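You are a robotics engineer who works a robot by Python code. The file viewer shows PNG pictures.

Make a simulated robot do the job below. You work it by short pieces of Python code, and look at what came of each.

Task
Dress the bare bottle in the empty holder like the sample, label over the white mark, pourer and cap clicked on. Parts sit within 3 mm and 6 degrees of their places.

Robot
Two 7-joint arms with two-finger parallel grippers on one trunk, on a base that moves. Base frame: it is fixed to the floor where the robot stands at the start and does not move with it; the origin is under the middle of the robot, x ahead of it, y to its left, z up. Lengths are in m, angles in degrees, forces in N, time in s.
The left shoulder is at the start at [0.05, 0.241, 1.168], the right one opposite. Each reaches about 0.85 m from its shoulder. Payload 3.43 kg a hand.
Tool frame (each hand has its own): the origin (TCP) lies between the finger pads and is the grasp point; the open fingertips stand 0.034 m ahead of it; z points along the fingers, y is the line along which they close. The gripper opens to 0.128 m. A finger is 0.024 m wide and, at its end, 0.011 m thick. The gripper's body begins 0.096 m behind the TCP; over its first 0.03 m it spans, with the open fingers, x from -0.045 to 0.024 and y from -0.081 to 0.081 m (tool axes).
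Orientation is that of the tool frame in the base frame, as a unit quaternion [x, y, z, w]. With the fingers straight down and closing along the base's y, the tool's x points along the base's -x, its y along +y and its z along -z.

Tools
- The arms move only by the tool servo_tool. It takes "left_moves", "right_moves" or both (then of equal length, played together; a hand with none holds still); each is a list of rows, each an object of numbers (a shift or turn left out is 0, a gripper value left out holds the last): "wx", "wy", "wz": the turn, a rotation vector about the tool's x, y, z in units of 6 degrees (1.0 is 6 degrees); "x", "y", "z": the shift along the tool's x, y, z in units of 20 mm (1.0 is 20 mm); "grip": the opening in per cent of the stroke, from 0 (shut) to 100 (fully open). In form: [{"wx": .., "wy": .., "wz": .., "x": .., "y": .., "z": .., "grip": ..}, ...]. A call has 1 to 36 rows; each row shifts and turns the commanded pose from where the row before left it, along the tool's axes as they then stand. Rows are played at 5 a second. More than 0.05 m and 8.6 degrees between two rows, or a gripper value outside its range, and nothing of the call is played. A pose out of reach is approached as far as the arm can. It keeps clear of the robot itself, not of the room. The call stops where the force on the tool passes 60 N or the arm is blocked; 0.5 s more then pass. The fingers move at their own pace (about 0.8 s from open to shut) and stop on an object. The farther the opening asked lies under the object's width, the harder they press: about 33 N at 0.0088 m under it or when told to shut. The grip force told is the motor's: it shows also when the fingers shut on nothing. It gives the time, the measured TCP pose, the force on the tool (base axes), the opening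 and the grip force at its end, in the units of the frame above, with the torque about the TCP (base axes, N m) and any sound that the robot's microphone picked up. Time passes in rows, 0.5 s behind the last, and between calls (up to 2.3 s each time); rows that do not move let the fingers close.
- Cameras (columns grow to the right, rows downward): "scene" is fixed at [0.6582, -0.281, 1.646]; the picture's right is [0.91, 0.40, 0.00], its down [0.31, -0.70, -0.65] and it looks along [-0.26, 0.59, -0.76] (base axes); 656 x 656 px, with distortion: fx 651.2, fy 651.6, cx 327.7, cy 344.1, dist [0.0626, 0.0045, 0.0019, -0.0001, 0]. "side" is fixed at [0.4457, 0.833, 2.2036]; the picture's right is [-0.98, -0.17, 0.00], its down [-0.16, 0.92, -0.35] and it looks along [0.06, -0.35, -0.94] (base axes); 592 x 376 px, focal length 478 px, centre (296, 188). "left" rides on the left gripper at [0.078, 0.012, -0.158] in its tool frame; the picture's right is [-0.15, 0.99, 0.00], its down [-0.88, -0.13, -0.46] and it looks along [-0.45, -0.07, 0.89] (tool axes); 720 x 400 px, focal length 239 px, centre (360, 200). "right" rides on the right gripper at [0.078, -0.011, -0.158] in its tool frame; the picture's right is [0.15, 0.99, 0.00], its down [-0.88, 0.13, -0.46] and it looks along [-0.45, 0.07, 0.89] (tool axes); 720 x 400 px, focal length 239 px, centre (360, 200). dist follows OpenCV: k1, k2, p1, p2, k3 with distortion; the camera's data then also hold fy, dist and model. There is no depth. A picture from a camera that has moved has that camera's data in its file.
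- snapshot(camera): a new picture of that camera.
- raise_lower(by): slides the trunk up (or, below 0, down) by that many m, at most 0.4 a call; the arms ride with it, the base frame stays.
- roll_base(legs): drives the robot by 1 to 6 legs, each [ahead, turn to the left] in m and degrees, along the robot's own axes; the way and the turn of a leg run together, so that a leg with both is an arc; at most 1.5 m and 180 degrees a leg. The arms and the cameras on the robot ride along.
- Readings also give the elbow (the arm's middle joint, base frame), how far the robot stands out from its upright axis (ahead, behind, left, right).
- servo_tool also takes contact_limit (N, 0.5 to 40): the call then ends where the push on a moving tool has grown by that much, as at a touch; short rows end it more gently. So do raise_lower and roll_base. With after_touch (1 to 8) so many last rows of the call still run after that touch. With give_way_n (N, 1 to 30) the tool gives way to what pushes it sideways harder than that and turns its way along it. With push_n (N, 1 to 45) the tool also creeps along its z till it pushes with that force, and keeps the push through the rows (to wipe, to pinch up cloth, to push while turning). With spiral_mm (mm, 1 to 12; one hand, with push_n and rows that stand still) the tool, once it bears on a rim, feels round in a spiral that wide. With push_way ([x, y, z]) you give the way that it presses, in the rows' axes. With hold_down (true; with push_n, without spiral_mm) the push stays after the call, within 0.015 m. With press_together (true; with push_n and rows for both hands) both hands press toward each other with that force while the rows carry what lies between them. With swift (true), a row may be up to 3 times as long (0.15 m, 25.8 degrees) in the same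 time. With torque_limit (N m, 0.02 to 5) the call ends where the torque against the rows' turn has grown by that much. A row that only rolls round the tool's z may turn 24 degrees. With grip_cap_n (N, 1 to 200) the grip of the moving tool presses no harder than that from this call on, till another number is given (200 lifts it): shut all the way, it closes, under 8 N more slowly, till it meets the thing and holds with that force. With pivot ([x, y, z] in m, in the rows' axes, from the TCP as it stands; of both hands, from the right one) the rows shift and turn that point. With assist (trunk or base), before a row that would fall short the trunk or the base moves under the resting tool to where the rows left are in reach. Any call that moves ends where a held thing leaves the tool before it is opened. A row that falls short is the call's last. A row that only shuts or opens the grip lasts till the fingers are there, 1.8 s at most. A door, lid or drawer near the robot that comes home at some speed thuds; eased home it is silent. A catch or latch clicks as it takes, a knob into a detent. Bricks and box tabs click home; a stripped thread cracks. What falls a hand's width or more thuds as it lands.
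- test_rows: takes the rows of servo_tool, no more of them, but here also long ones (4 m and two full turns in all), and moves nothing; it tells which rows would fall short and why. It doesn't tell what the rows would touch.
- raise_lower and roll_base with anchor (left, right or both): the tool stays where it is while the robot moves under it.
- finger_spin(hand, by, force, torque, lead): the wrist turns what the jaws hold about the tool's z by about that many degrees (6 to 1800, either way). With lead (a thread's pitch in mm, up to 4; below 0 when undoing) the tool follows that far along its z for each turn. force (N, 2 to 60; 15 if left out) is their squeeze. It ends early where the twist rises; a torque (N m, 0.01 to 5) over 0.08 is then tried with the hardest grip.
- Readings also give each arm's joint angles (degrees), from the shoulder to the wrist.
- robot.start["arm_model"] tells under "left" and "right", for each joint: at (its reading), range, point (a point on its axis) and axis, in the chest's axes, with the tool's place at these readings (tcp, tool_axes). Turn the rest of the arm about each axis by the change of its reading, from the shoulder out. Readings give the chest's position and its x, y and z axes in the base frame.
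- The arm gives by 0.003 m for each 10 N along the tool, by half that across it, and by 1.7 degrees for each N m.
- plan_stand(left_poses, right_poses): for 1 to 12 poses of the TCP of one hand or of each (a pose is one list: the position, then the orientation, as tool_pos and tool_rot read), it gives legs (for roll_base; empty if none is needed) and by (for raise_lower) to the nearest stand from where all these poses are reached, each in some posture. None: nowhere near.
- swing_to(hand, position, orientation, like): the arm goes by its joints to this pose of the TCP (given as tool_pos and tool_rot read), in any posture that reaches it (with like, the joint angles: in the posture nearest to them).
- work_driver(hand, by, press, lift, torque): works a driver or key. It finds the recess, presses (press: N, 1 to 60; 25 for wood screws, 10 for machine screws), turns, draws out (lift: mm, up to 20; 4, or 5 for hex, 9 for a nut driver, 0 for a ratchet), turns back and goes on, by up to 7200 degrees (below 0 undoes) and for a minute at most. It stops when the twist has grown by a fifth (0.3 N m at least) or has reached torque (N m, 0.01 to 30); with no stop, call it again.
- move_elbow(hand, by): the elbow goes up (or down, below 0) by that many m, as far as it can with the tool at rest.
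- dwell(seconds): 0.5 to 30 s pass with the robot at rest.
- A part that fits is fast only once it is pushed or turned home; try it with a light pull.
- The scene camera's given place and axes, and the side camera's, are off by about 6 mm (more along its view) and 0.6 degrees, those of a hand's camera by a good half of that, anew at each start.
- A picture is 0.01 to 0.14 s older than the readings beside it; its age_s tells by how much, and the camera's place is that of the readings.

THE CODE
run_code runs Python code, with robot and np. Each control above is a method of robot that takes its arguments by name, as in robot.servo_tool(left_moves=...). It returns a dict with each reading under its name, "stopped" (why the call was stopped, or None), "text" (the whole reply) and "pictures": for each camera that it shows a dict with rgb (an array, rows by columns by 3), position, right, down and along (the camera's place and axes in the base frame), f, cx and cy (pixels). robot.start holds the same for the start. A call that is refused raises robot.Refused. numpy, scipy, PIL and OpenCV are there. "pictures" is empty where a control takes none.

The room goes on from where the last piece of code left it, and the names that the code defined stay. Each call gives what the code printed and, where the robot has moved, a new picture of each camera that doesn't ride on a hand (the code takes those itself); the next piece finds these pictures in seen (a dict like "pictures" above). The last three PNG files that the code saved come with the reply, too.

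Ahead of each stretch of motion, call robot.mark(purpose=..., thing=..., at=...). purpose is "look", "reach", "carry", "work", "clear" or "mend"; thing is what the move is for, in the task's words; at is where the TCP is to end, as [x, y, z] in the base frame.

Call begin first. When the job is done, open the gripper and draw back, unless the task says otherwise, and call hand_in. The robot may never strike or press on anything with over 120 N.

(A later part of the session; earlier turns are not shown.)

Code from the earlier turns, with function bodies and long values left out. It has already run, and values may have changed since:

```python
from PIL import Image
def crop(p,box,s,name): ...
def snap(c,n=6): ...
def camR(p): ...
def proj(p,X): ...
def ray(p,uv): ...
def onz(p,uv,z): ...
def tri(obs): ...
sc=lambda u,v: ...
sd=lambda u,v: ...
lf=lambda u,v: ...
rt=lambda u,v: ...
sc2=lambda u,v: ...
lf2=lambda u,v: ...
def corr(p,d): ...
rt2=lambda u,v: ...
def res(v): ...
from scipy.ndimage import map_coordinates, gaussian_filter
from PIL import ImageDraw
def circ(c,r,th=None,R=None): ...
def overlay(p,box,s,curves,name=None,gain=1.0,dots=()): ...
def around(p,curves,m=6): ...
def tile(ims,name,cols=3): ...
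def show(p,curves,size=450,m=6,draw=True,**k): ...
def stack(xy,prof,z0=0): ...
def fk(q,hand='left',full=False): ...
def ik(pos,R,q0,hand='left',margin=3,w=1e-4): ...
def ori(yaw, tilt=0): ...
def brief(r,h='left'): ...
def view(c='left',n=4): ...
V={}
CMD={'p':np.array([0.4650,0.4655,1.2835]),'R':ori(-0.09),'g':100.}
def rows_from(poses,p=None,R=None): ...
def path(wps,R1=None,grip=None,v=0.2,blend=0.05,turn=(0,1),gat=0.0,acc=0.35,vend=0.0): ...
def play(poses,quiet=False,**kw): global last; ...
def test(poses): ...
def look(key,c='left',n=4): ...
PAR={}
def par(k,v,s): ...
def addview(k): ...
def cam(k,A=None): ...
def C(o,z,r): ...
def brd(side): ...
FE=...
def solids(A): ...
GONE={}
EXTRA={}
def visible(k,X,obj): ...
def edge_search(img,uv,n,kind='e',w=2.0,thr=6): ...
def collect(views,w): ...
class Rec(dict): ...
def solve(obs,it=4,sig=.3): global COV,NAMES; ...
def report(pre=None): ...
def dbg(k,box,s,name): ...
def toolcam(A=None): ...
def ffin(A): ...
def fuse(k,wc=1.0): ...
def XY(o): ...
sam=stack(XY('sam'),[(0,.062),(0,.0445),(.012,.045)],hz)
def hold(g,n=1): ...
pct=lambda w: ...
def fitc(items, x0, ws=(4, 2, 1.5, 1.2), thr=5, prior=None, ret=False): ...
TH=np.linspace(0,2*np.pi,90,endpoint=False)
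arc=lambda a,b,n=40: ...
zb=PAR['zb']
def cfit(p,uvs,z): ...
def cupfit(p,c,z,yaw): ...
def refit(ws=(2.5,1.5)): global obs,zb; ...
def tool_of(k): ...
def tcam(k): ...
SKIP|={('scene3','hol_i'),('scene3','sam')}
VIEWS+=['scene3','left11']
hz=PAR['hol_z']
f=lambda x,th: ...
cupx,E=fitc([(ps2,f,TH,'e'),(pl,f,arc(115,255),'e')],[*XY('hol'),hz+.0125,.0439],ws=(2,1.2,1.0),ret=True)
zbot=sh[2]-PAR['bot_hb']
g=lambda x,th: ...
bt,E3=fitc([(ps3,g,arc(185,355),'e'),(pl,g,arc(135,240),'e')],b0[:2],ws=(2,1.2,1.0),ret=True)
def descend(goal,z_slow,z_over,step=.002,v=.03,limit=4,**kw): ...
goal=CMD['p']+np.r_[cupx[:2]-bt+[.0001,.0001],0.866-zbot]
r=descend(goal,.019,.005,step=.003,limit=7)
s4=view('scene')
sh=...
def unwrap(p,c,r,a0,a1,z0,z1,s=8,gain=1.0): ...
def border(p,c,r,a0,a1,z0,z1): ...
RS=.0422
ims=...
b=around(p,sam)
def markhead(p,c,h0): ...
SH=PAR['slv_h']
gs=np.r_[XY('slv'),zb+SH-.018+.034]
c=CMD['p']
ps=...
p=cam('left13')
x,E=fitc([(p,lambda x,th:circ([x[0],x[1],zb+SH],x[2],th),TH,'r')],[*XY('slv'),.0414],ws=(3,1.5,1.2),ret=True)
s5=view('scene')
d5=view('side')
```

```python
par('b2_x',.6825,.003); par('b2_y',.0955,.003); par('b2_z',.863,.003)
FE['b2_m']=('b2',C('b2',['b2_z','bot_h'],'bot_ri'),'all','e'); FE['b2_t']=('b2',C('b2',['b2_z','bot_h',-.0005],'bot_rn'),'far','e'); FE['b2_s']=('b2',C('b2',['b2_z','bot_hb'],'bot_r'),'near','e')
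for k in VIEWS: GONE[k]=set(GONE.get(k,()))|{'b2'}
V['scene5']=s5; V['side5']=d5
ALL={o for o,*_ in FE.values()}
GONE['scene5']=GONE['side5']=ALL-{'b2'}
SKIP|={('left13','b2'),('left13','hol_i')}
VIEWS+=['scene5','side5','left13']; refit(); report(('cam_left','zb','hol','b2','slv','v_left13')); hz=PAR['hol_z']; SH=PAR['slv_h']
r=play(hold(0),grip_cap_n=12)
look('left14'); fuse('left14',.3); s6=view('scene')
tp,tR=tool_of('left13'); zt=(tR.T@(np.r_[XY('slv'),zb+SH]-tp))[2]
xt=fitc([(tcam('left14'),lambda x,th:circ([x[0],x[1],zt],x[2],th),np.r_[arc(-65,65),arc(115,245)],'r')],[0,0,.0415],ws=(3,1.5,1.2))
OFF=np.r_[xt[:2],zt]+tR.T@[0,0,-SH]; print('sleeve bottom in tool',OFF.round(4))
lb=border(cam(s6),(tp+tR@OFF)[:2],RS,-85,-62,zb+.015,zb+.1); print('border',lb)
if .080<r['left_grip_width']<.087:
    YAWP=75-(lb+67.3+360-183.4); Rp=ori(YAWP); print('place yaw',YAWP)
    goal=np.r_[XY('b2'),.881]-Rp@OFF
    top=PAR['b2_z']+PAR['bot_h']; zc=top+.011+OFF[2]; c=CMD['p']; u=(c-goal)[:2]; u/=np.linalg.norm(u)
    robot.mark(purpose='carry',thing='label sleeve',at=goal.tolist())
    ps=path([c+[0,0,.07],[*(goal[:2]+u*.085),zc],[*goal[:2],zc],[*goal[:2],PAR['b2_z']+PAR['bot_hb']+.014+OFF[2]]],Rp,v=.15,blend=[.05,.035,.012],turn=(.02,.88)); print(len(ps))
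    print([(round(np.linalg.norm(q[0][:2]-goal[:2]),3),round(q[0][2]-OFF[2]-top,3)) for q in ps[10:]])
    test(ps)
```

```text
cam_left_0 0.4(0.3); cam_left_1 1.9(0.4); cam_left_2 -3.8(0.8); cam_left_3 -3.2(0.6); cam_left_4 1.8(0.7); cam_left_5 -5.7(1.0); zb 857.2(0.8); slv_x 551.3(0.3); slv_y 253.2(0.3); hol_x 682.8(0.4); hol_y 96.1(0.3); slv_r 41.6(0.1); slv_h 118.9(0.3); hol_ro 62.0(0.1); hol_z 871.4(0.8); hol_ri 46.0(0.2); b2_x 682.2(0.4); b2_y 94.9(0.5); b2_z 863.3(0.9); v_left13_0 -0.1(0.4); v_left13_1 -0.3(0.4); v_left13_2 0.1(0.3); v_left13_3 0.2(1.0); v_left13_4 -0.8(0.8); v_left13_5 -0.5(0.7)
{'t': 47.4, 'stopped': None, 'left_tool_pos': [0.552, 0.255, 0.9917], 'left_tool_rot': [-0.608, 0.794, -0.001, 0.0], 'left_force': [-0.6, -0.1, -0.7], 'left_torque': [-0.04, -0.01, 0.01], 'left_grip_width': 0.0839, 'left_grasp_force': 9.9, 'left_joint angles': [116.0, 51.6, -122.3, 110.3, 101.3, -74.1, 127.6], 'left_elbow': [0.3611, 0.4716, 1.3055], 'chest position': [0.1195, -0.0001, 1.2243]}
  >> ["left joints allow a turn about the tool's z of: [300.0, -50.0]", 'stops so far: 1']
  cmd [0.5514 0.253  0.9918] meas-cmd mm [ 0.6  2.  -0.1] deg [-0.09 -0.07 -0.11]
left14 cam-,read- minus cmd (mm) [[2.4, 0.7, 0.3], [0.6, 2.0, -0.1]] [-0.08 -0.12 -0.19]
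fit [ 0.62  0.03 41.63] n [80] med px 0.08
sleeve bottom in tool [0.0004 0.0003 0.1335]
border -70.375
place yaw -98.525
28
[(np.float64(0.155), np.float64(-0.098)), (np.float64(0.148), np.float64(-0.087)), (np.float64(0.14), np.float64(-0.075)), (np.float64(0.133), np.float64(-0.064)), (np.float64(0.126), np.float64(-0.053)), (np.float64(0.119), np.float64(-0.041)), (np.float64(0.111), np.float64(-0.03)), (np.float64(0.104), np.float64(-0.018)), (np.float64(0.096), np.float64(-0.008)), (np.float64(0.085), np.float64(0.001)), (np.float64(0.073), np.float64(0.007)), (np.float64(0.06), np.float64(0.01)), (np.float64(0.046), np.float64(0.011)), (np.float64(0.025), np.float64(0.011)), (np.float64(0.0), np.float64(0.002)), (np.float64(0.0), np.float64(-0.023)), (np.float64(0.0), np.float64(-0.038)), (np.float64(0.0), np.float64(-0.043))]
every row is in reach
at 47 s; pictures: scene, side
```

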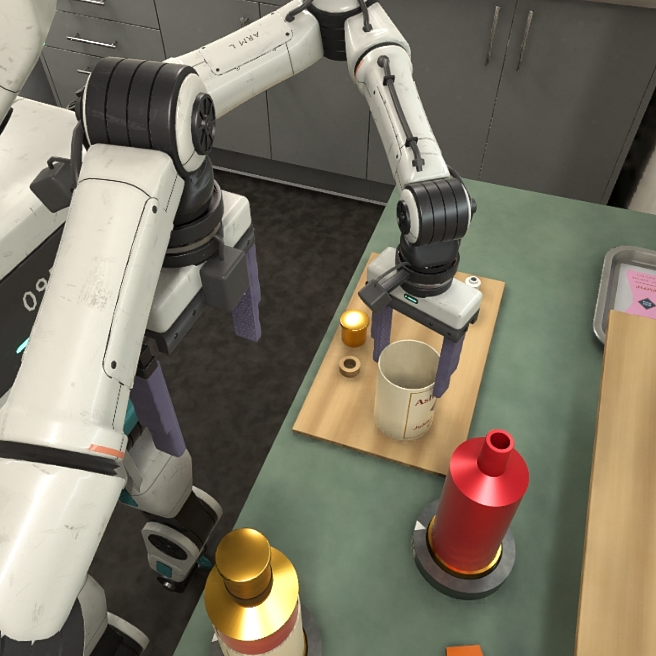

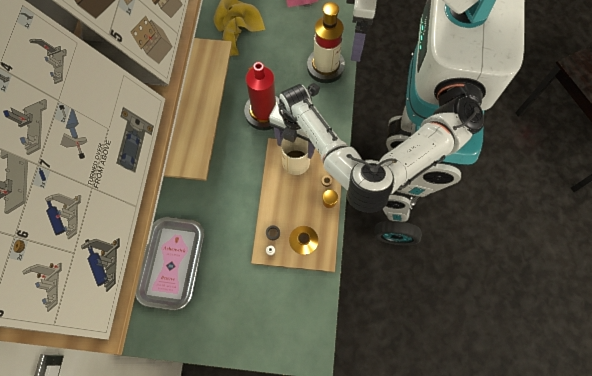

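```python
zc=top+.014+OFF[2]
ps=path([c+[0,0,.07],[*(goal[:2]+u*.085),zc],[*goal[:2],zc],[*goal[:2],PAR['b2_z']+PAR['bot_hb']+.014+OFF[2]]],Rp,v=.10,blend=[.05,.035,.012],turn=(.02,.88)); print(len(ps))
t=robot.test_rows(left_moves=rows_from(ps))['text']; print(t)
if 'every row' in t:
    play(ps)
    look('left15'); fuse('left15'); s7=view('scene'); d7=view('side')
    crop(V['left15'],(180,40,540,260),4,'a.png'); crop(s7,(400,280,620,610),4,'b.png')
```

```text
29
every row is in reach
{'t': 53.5, 'stopped': None, 'left_tool_pos': [0.6826, 0.0954, 1.195], 'left_tool_rot': [0.758, 0.652, 0.0, -0.001], 'left_force': [0.9, -0.4, -0.5], 'left_torque': [0.02, -0.02, 0.01], 'left_grip_width': 0.0839, 'left_grasp_force': 10.2, 'left_joint angles': [113.5, 9.6, -93.7, 49.6, 107.8, -105.2, -56.9], 'left_elbow': [0.4584, 0.2715, 1.3457], 'chest position': [0.1197, -0.0005, 1.2251]}
  >> ["left joints allow a turn about the tool's z of: [110.0, -240.0]", 'stops so far: 1']
  cmd [0.6819 0.0946 1.1949] meas-cmd mm [0.7 0.8 0.1] deg [ 0.09  0.07 -0.07]
left15 cam-,read- minus cmd (mm) [[-1.0, -0.1, 0.7], [0.7, 0.8, 0.1]] [-0.02  0.18 -0.06]
at 54 s; pictures: scene, side, a.png, b.png
```

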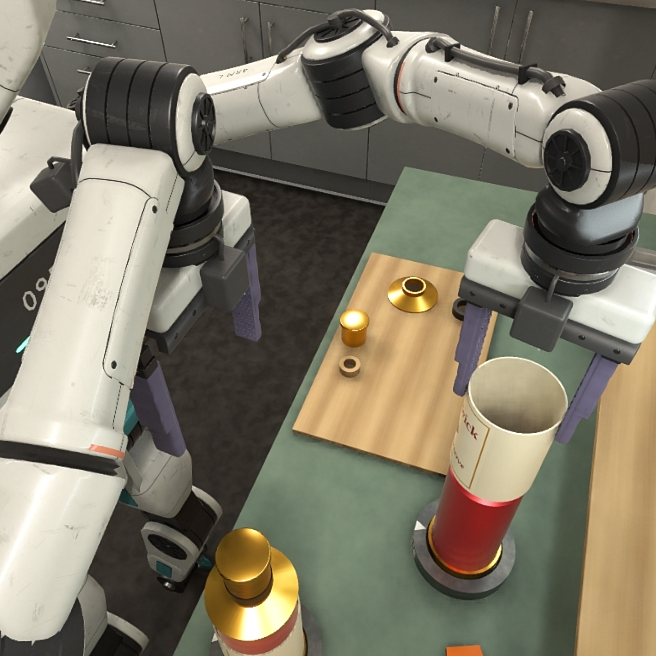

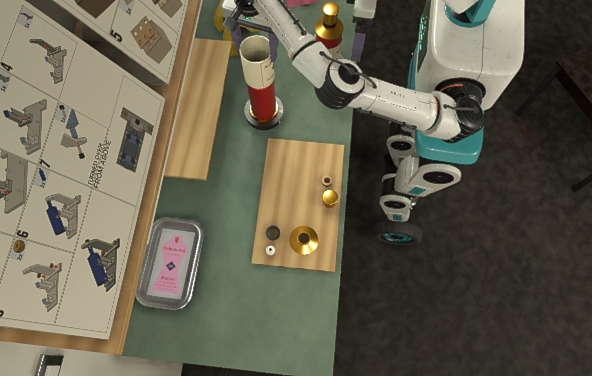

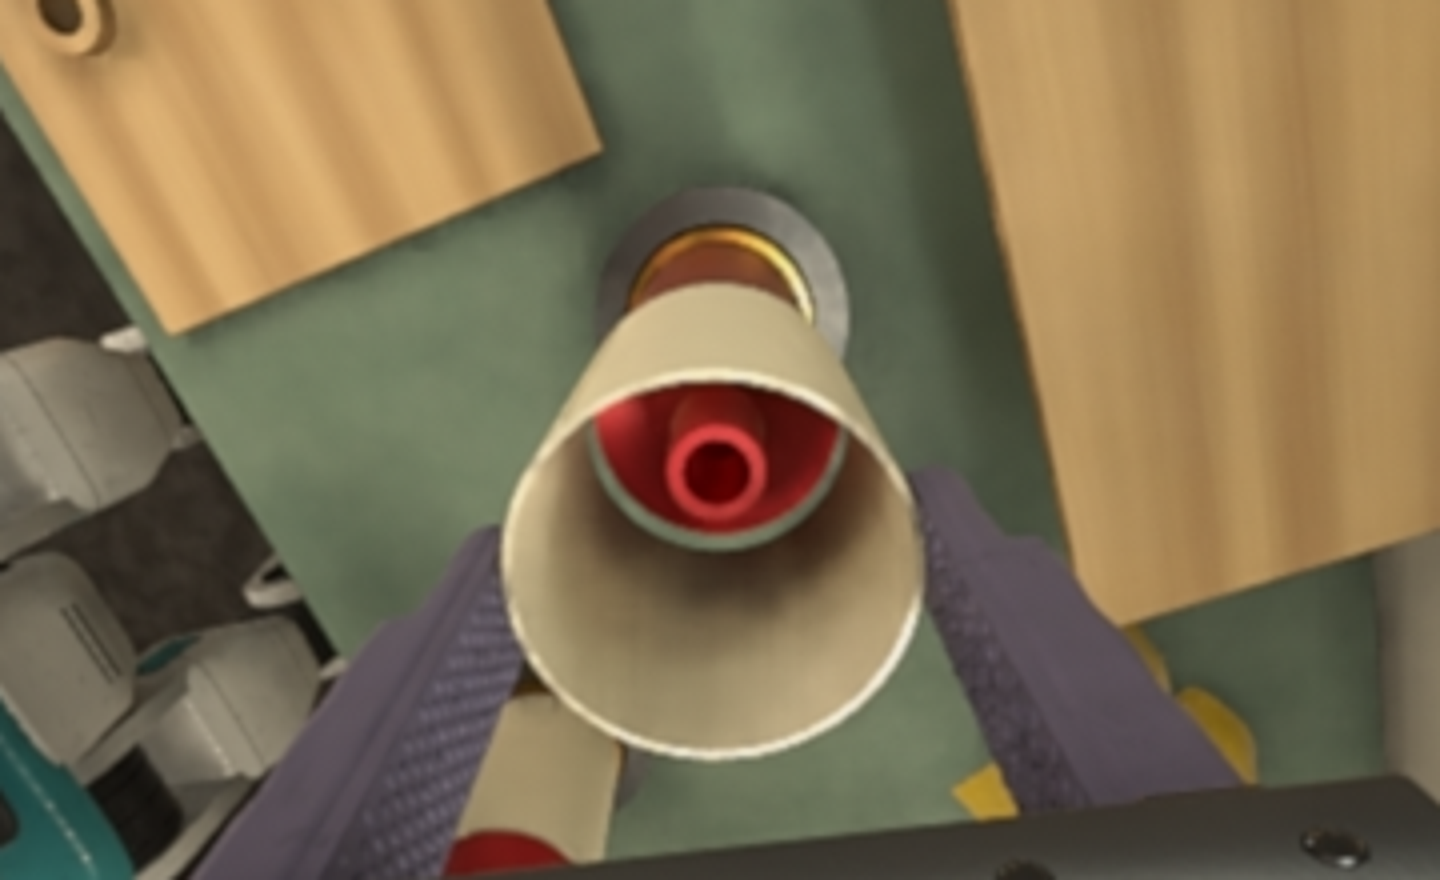

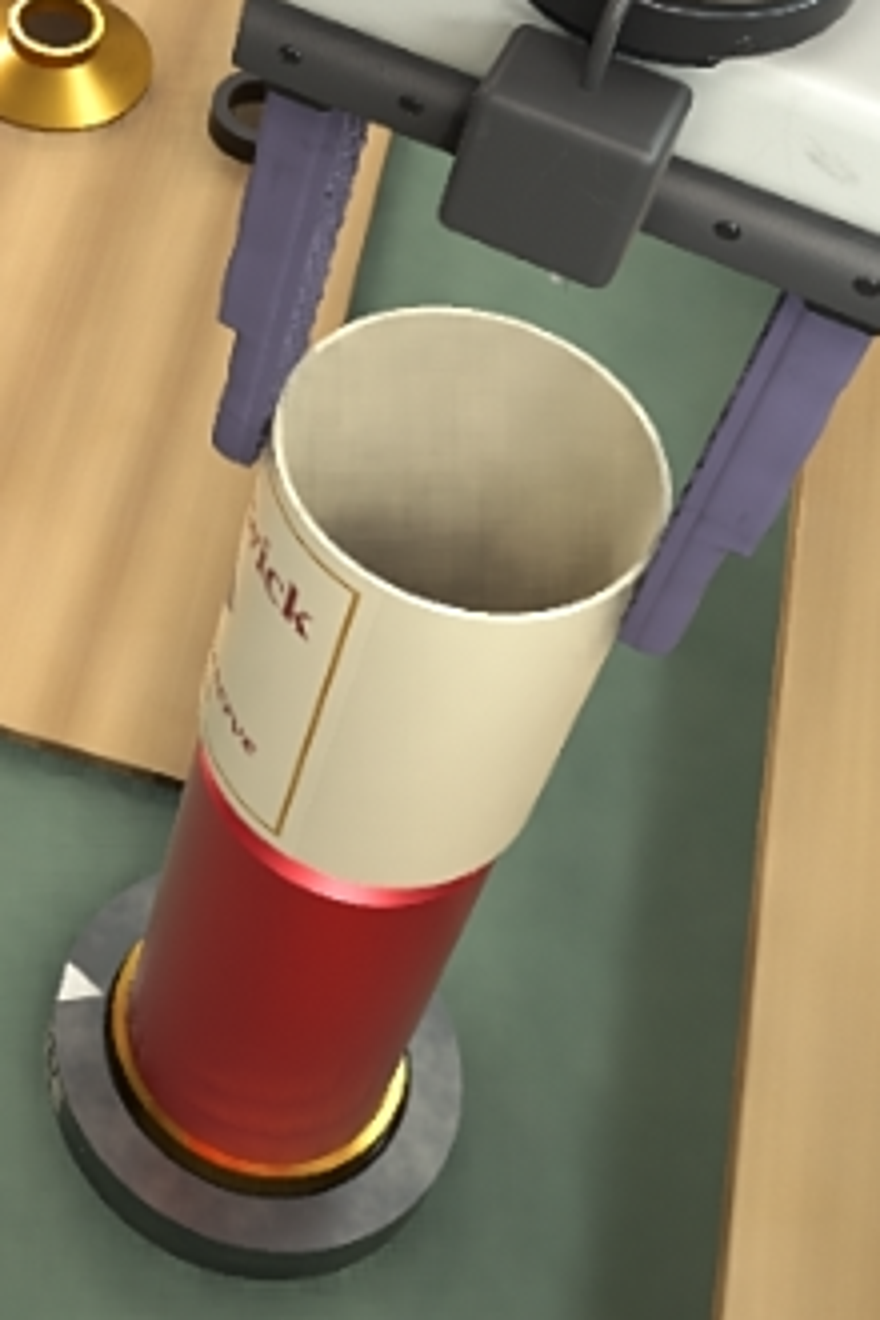

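```python
GONE['left15']={'bas','bot','slv','sam'}; SKIP|={('left15','b2_s'),('left15','hol_i')}
EXTRA['left15']=[(*XY('b2'),.86,1.062,.046)]
VIEWS+=['left15']; refit(); report(('cam_left','zb','hol','b2','v_left15')); hz=PAR['hol_z']
pl=cam('left15'); p7=cam(s7); tp,tR=tool_of('left15'); b0=tp+tR@OFF; print('tool',tp.round(4),'pred',b0.round(4))
st,E1=fitc([(pl,f,TH,'r'),(p7,f,TH,'r')],[*(b0+[0,0,SH]),.0416],ws=(2.5,1.5,1.2),ret=True)
z_=st[2]-SH
gi=lambda x,th:circ([x[0],x[1],z_],x[2],th); go=lambda x,th:circ([x[0],x[1],z_],x[3],th)
sb,E2=fitc([(pl,gi,arc(180,340),'e'),(pl,go,arc(45,125),'e'),(p7,go,arc(200,330),'e')],[*b0[:2],.0408,.0421],ws=(1.5,1.2,1.0),ret=True)
mo=fitc([(pl,lambda x,th:circ([x[0],x[1],PAR['b2_z']+PAR['bot_h']],x[2],th),TH,'e')],[*XY('b2'),.009],ws=(2,1.5,1.2))
print('right border',border(p7,(st[:2]+sb[:2])/2,RS,240,262,z_+.015,z_+.1),'want',183.4+67.3)
overlay(pl,(290,80,430,240),6,[],'a.png',dots=[E1[0],E2[0],E2[1]])
```

```text
cam_left_0 0.5(0.3); cam_left_1 1.8(0.4); cam_left_2 -4.0(0.8); cam_left_3 -3.1(0.6); cam_left_4 1.5(0.7); cam_left_5 -5.6(0.9); zb 857.3(0.8); hol_x 682.7(0.3); hol_y 96.0(0.3); hol_ro 62.0(0.1); hol_z 871.6(0.8); hol_ri 46.0(0.2); b2_x 682.0(0.3); b2_y 95.0(0.3); b2_z 863.2(0.8); v_left15_0 0.1(0.4); v_left15_1 -0.3(0.4); v_left15_2 0.0(0.4); v_left15_3 1.1(1.0); v_left15_4 -0.6(0.9); v_left15_5 -0.8(0.8)
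tool [0.6819 0.0952 1.195 ] pred [0.6819 0.0958 1.0614]
fit [ 682.13   95.86 1179.9    41.56] n [82, 85] med px 0.09
fit [682.11  95.91  40.84  42.79] n [40, 40, 40] med px 0.06
fit [682.04  95.03   9.03] n [90] med px 0.05
right border 250.875 want 250.7
at 54 s; pictures: a.png
```

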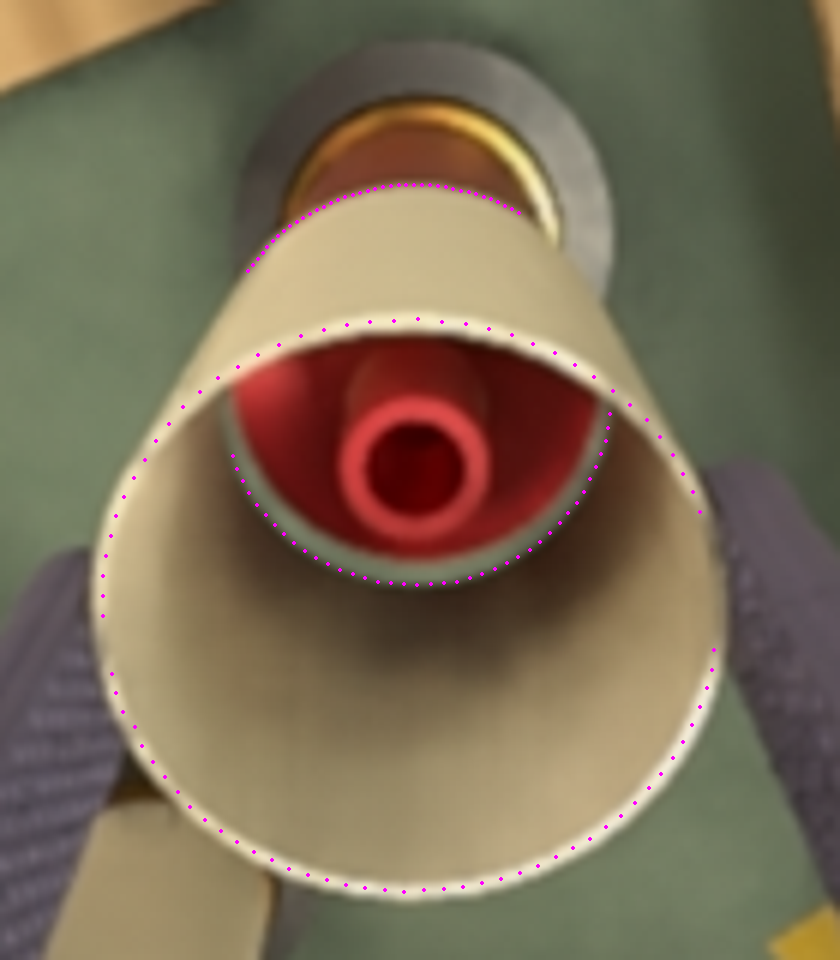

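```python
goal=CMD['p']+np.r_[XY('b2')+[0,.0001]-sb[:2],.881-z_]
zs=np.r_[CMD['p'][2]-goal[2]-.004,np.linspace(CMD['p'][2]-goal[2]-.009,.006,19),np.arange(.004,-.0031,-.002)]
R=CMD['R']; r=play([(goal+[0,0,z],R,None) for z in zs],contact_limit=4); print(len(zs),goal)
if r['stopped']: CMD['p'][:2]=goal[:2]; CMD['R']=R
look('left16'); fuse('left16',0); s8=view('scene')
crop(V['left16'],(180,40,540,300),3.5,'a.png'); crop(s8,(400,380,580,610),5,'b.png')
```

```text
{'t': 62.0, 'stopped': "stopped in row 24 (left hand): the force on the tool changed by as much as was asked; the commanded pose now lies on the row's line, as far along as the tool got", 'left_tool_pos': [0.681, 0.0933, 1.016], 'left_tool_rot': [0.758, 0.652, 0.0, -0.001], 'left_force': [0.5, 0.5, 0.0], 'left_torque': [-0.04, 0.01, 0.0], 'left_grip_width': 0.0839, 'left_grasp_force': 9.8, 'left_joint angles': [98.5, 16.1, -99.9, 66.2, 100.6, -86.6, -49.4], 'left_elbow': [0.4729, 0.3072, 1.2674], 'chest position': [0.1198, -0.0003, 1.2251]}
  >> ["left joints allow a turn about the tool's z of: [120.0, -220.0]", 'stops so far: 1', "stopped in row 24 (left hand): the force on the tool changed by as much as was asked; the commanded pose now lies on the row's line, as far along as the tool got"]
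  cmd [0.681  0.0933 1.016 ] meas-cmd mm [0. 0. 0.] deg [0. 0. 0.]
24 [0.68171391 0.09375957 1.01491265]
left16 cam-,read- minus cmd (mm) [[-0.5, -0.0, 0.2], [-0.7, -0.5, 0.0]] [ 0.05  0.2  -0.14]
at 62 s; pictures: scene, side, a.png, b.png
```

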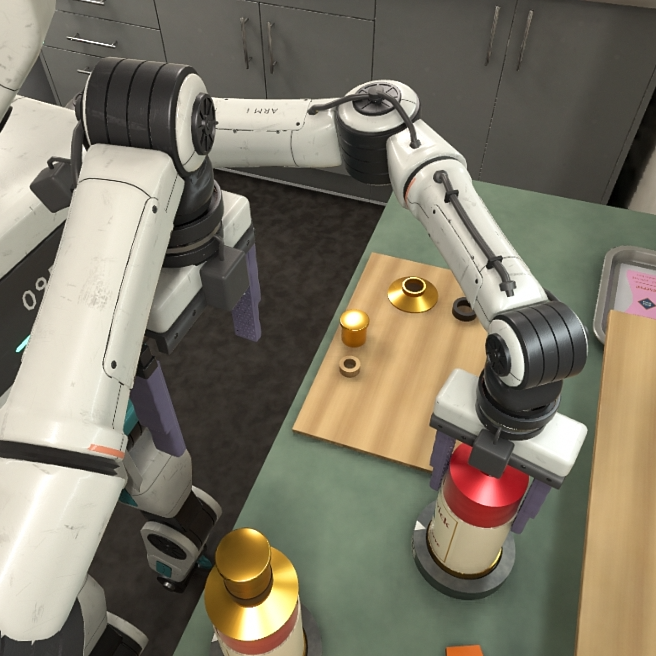

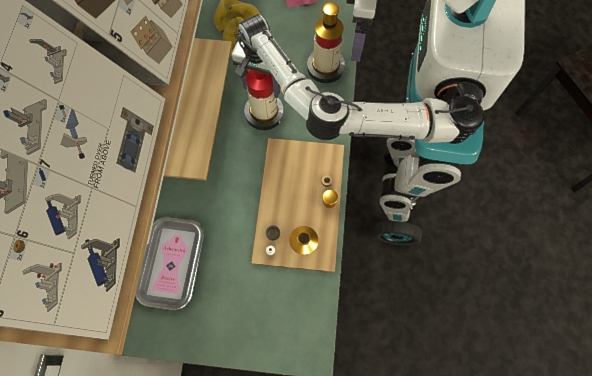

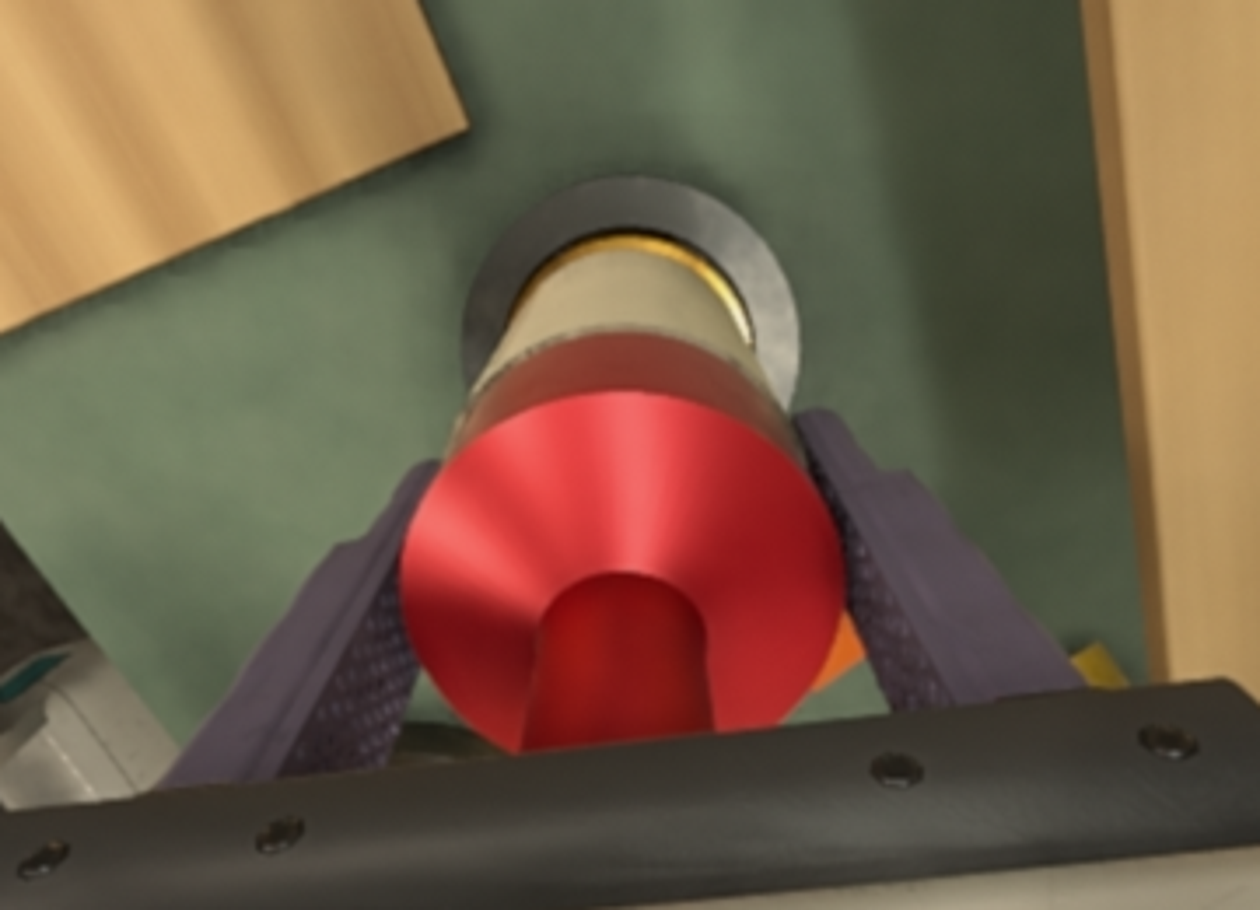

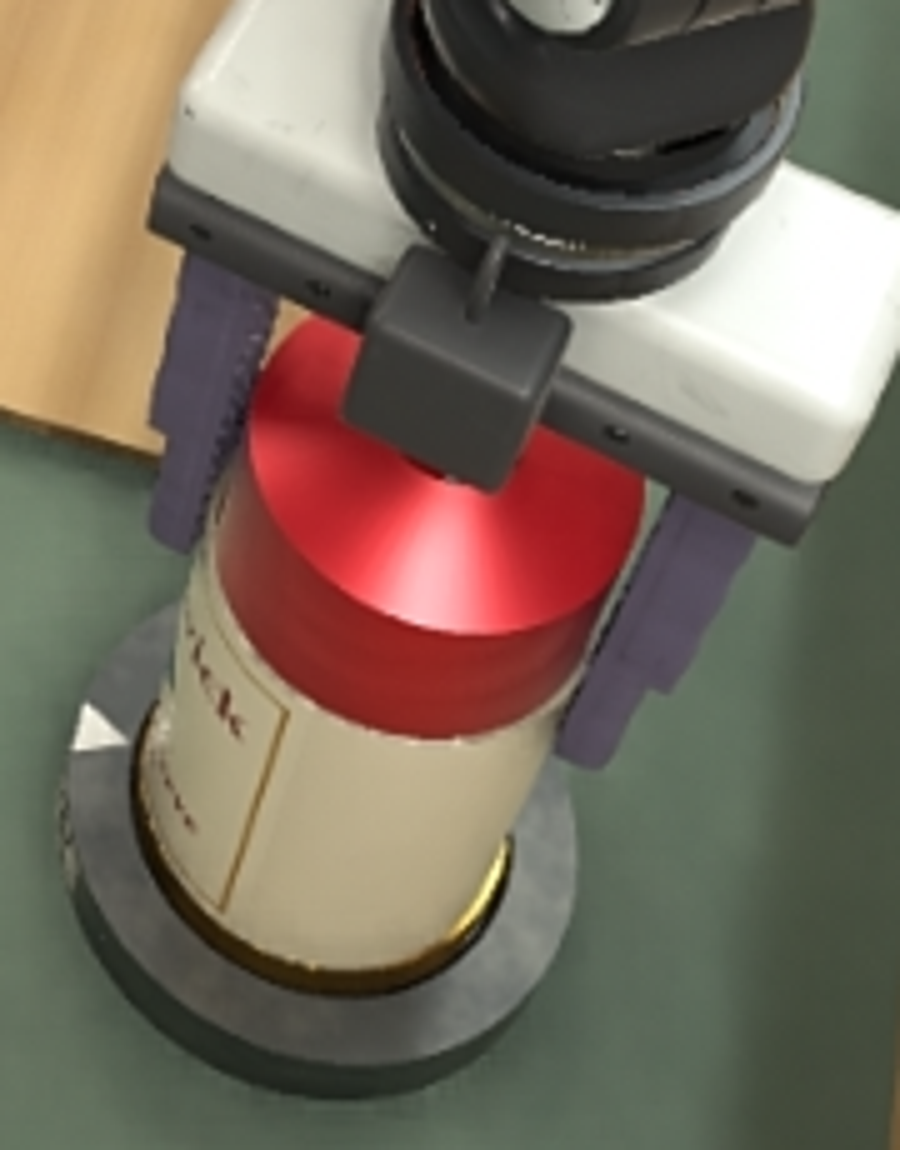

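```python
print('right border',border(cam(s8),XY('b2'),.0425,240,262,.896,.98)); report(('sho','ring','pou','cap','cork','zb'))
sho=stack(XY('sho'),[(.016,.0195),(.0236,.0195)],zb)
pour=stack(XY('pou'),[(0,.008),(.011,.013),(.021,.013),(.021,.0075),(.026,.006)],zb)
tile([show(cam(k),sho,450,m=5) for k in ['scene0','right0','left9']]+[show(cam(k),sho,450,m=5,draw=False) for k in ['scene0','right0','left9']],'a.png')
tile([show(cam(k),pour,350,m=4) for k in ['scene0','left6','left9','left3']]+[show(cam(k),pour,350,m=4,draw=False) for k in ['scene0','left6','left9','left3']],'b.png',4)
cap=stack(XY('cap'),[(0,.0198),(.040,.022),(.044,.022)],zb)
tile([show(cam(k),cap,450,m=4) for k in ['scene3','right0','left6']]+[show(cam(k),cap,450,m=4,draw=False) for k in ['scene3','right0','left6']],'c.png')
```

```text
right border 250.25
zb 857.3(0.8); ring_x 579.4(0.4); ring_y 487.2(0.3); cork_x 449.0(0.3); cork_y 301.2(0.3); sho_x 488.0(0.4); sho_y 491.5(0.3); pou_x 575.7(0.4); pou_y 541.2(0.4); cap_x 431.5(0.3); cap_y 363.1(0.3); ring_ro 20.8(0.1); ring_ri 14.6(0.1); ring_h 13.2(0.2); cork_ro 16.1(0.1); cork_ri 9.3(0.1); cork_h 13.4(0.2); sho_ro 42.5(0.1); sho_e 2.1(0.2); sho_ri 16.1(0.1); sho_h 23.2(0.2); pou_rh 4.4(0.1); pou_h 25.7(0.2); pou_rf 12.9(0.1); pou_hf 19.6(0.2); cap_rt 22.1(0.1); cap_ht 43.6(0.2); cap_r 19.8(0.1)
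at 62 s; pictures: a.png, b.png, c.png
```

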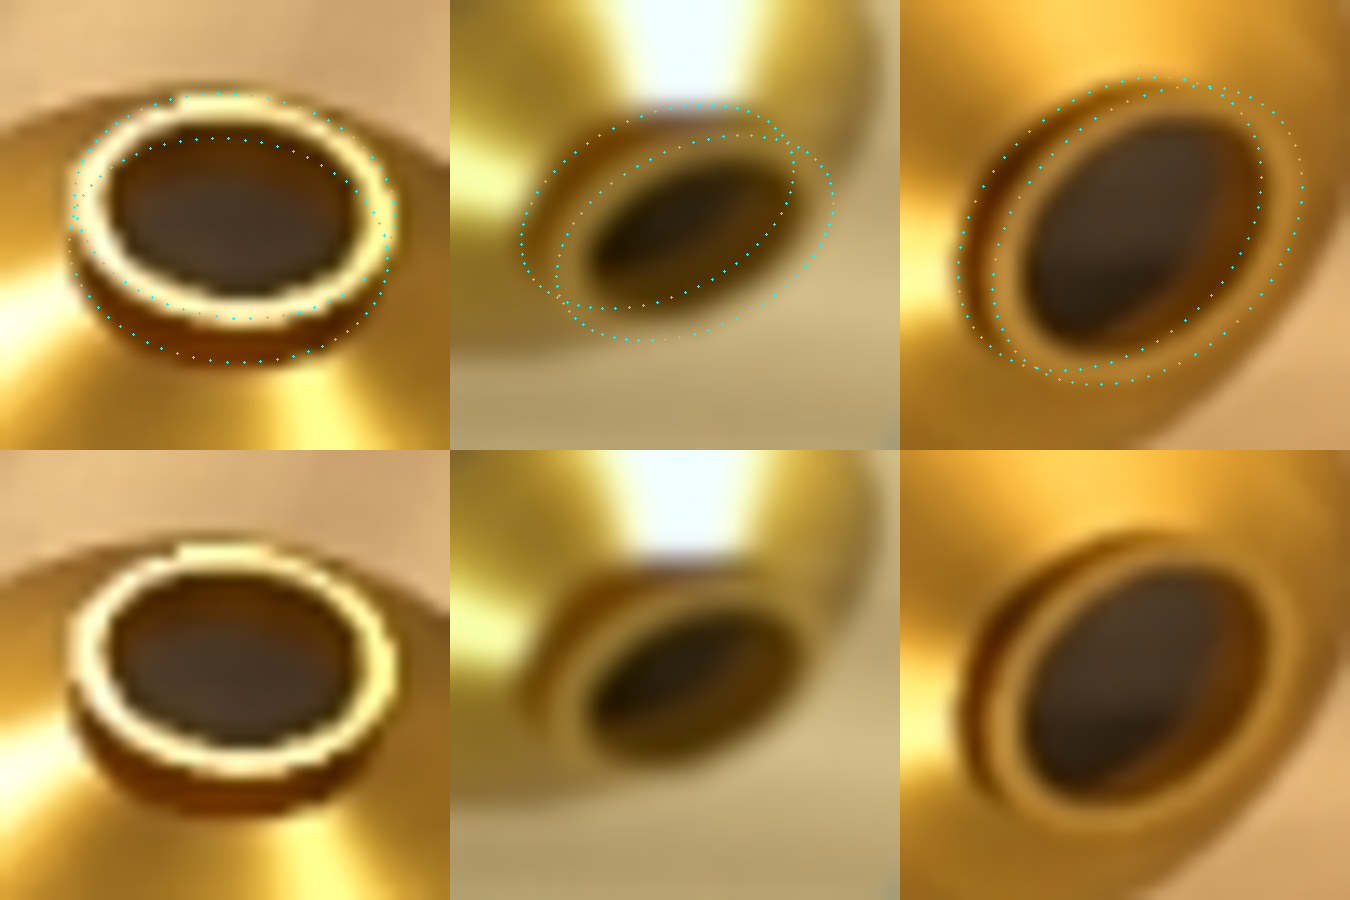

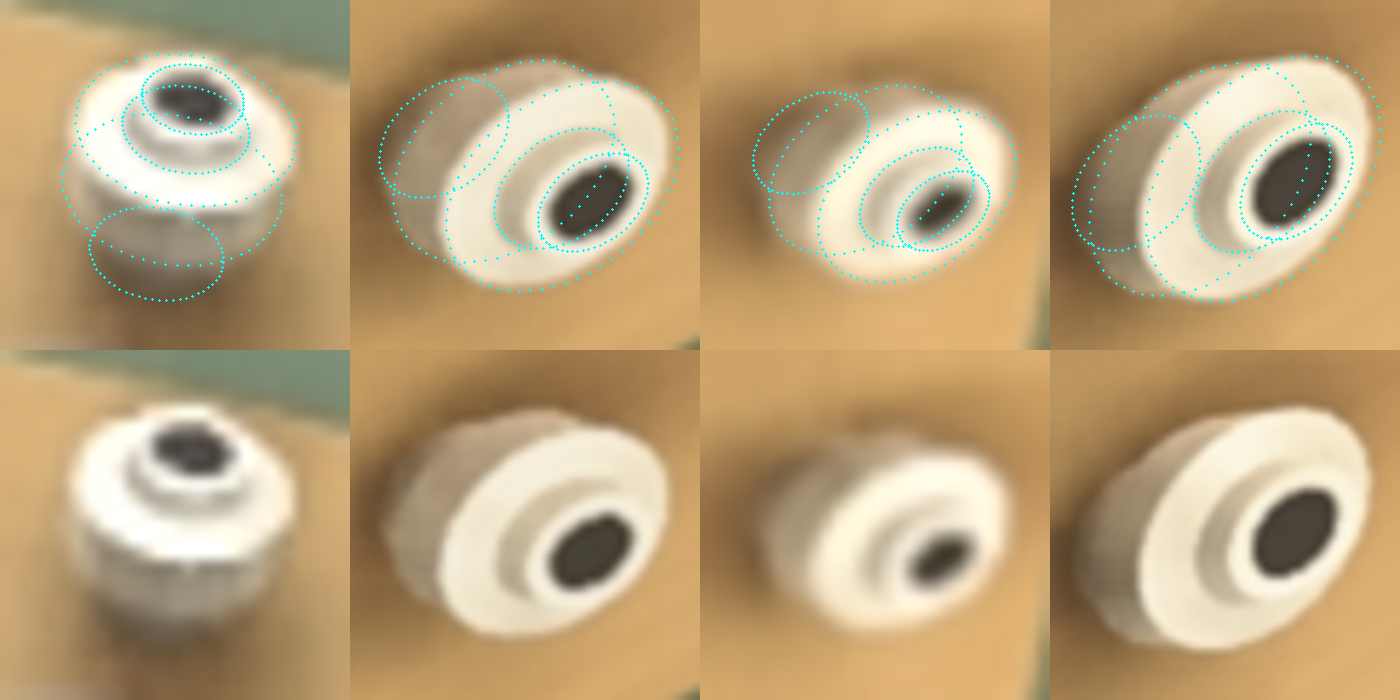

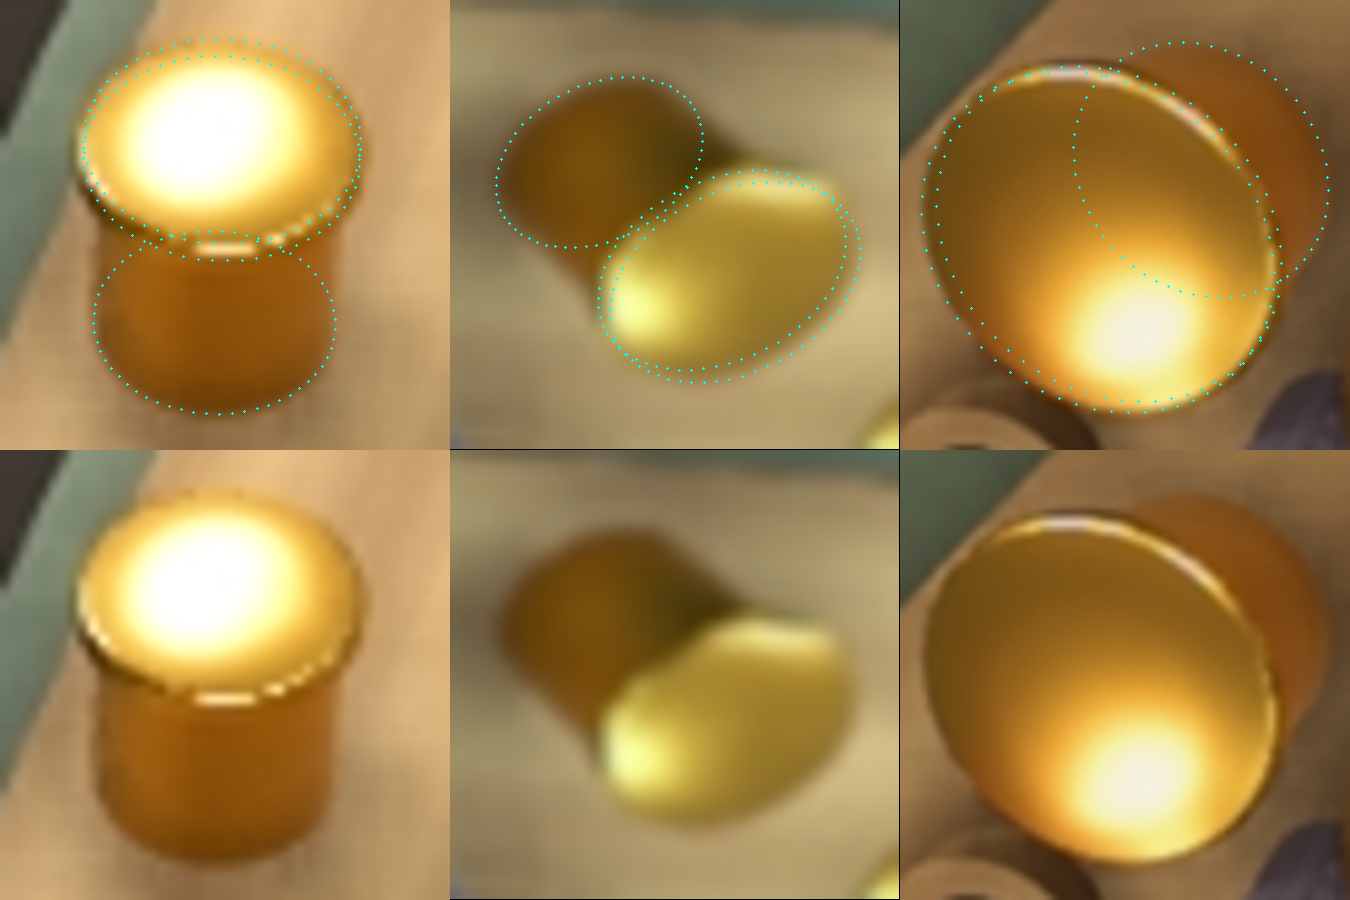

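```python
robot.mark(purpose='clear',thing='label sleeve',at=(CMD['p']+[0.01,.1,.07]).tolist())
play(hold(pct(.106)),quiet=True)
RW=ori(-90)
gs=np.r_[XY('sho'),zb+.0172+.034]; c=CMD['p'].copy()
robot.mark(purpose='reach',thing='gold shoulder',at=gs.tolist())
ps=path([c+[0,0,.07],c+[.012,.11,.075],gs+[0,0,.075],gs],RW,grip=pct(.056),gat=.38,v=.22,blend=[.04,.04,.045],turn=(.3,.85)); print(len(ps))
play(ps)
def lookv(k,gone,extra=(),wc=1,skip=()):
    look(k); fuse(k,wc); GONE[k]=set(gone); EXTRA[k]=list(extra); SKIP.update((k,s) for s in skip); return cam(k)
TOWER=[(*XY('hol'),.86,.888,.047),(*XY('hol'),.86,1.11,.047)]
p=lookv('left17',{'bas','bot','slv','b2','sam','hol'},TOWER)
x,E=fitc([(p,lambda x,th:circ([x[0],x[1],zb+PAR['sho_h']],x[2],th),TH,'e')],[*XY('sho'),.016],ws=(3,1.5,1.2),ret=True); print(XY('sho'))
overlay(p,(180,40,540,260),4,[],'a.png',dots=E)
s9=view('scene'); crop(s9,(400,410,560,610),5,'b.png')
```

```text
18
{'t': 66.6, 'stopped': None, 'left_tool_pos': [0.4866, 0.4937, 0.9087], 'left_tool_rot': [0.709, 0.705, -0.001, 0.001], 'left_force': [-0.2, 0.2, -0.2], 'left_torque': [-0.02, 0.03, 0.02], 'left_grip_width': 0.0668, 'left_grasp_force': 0.0, 'left_joint angles': [90.6, 88.0, -105.5, 102.6, 86.9, -75.5, -75.1], 'left_elbow': [0.2002, 0.5515, 1.2194], 'chest position': [0.1198, -0.0003, 1.2252]}
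  >> ["left joints allow a turn about the tool's z of: [90.0, -240.0]", 'stops so far: 1']
  cmd [0.488  0.4915 0.9085] meas-cmd mm [-1.4  2.2  0.2] deg [-0.16 -0.   -0.32]
left17 cam-,read- minus cmd (mm) [[-2.4, 0.9, 0.6], [-1.4, 2.2, 0.2]] [-0.18  0.15 -0.15]
fit [488.72 491.41  16.06] n [90] med px 0.03
[0.48798142 0.49151343]
at 67 s; pictures: scene, side, a.png, b.png
```

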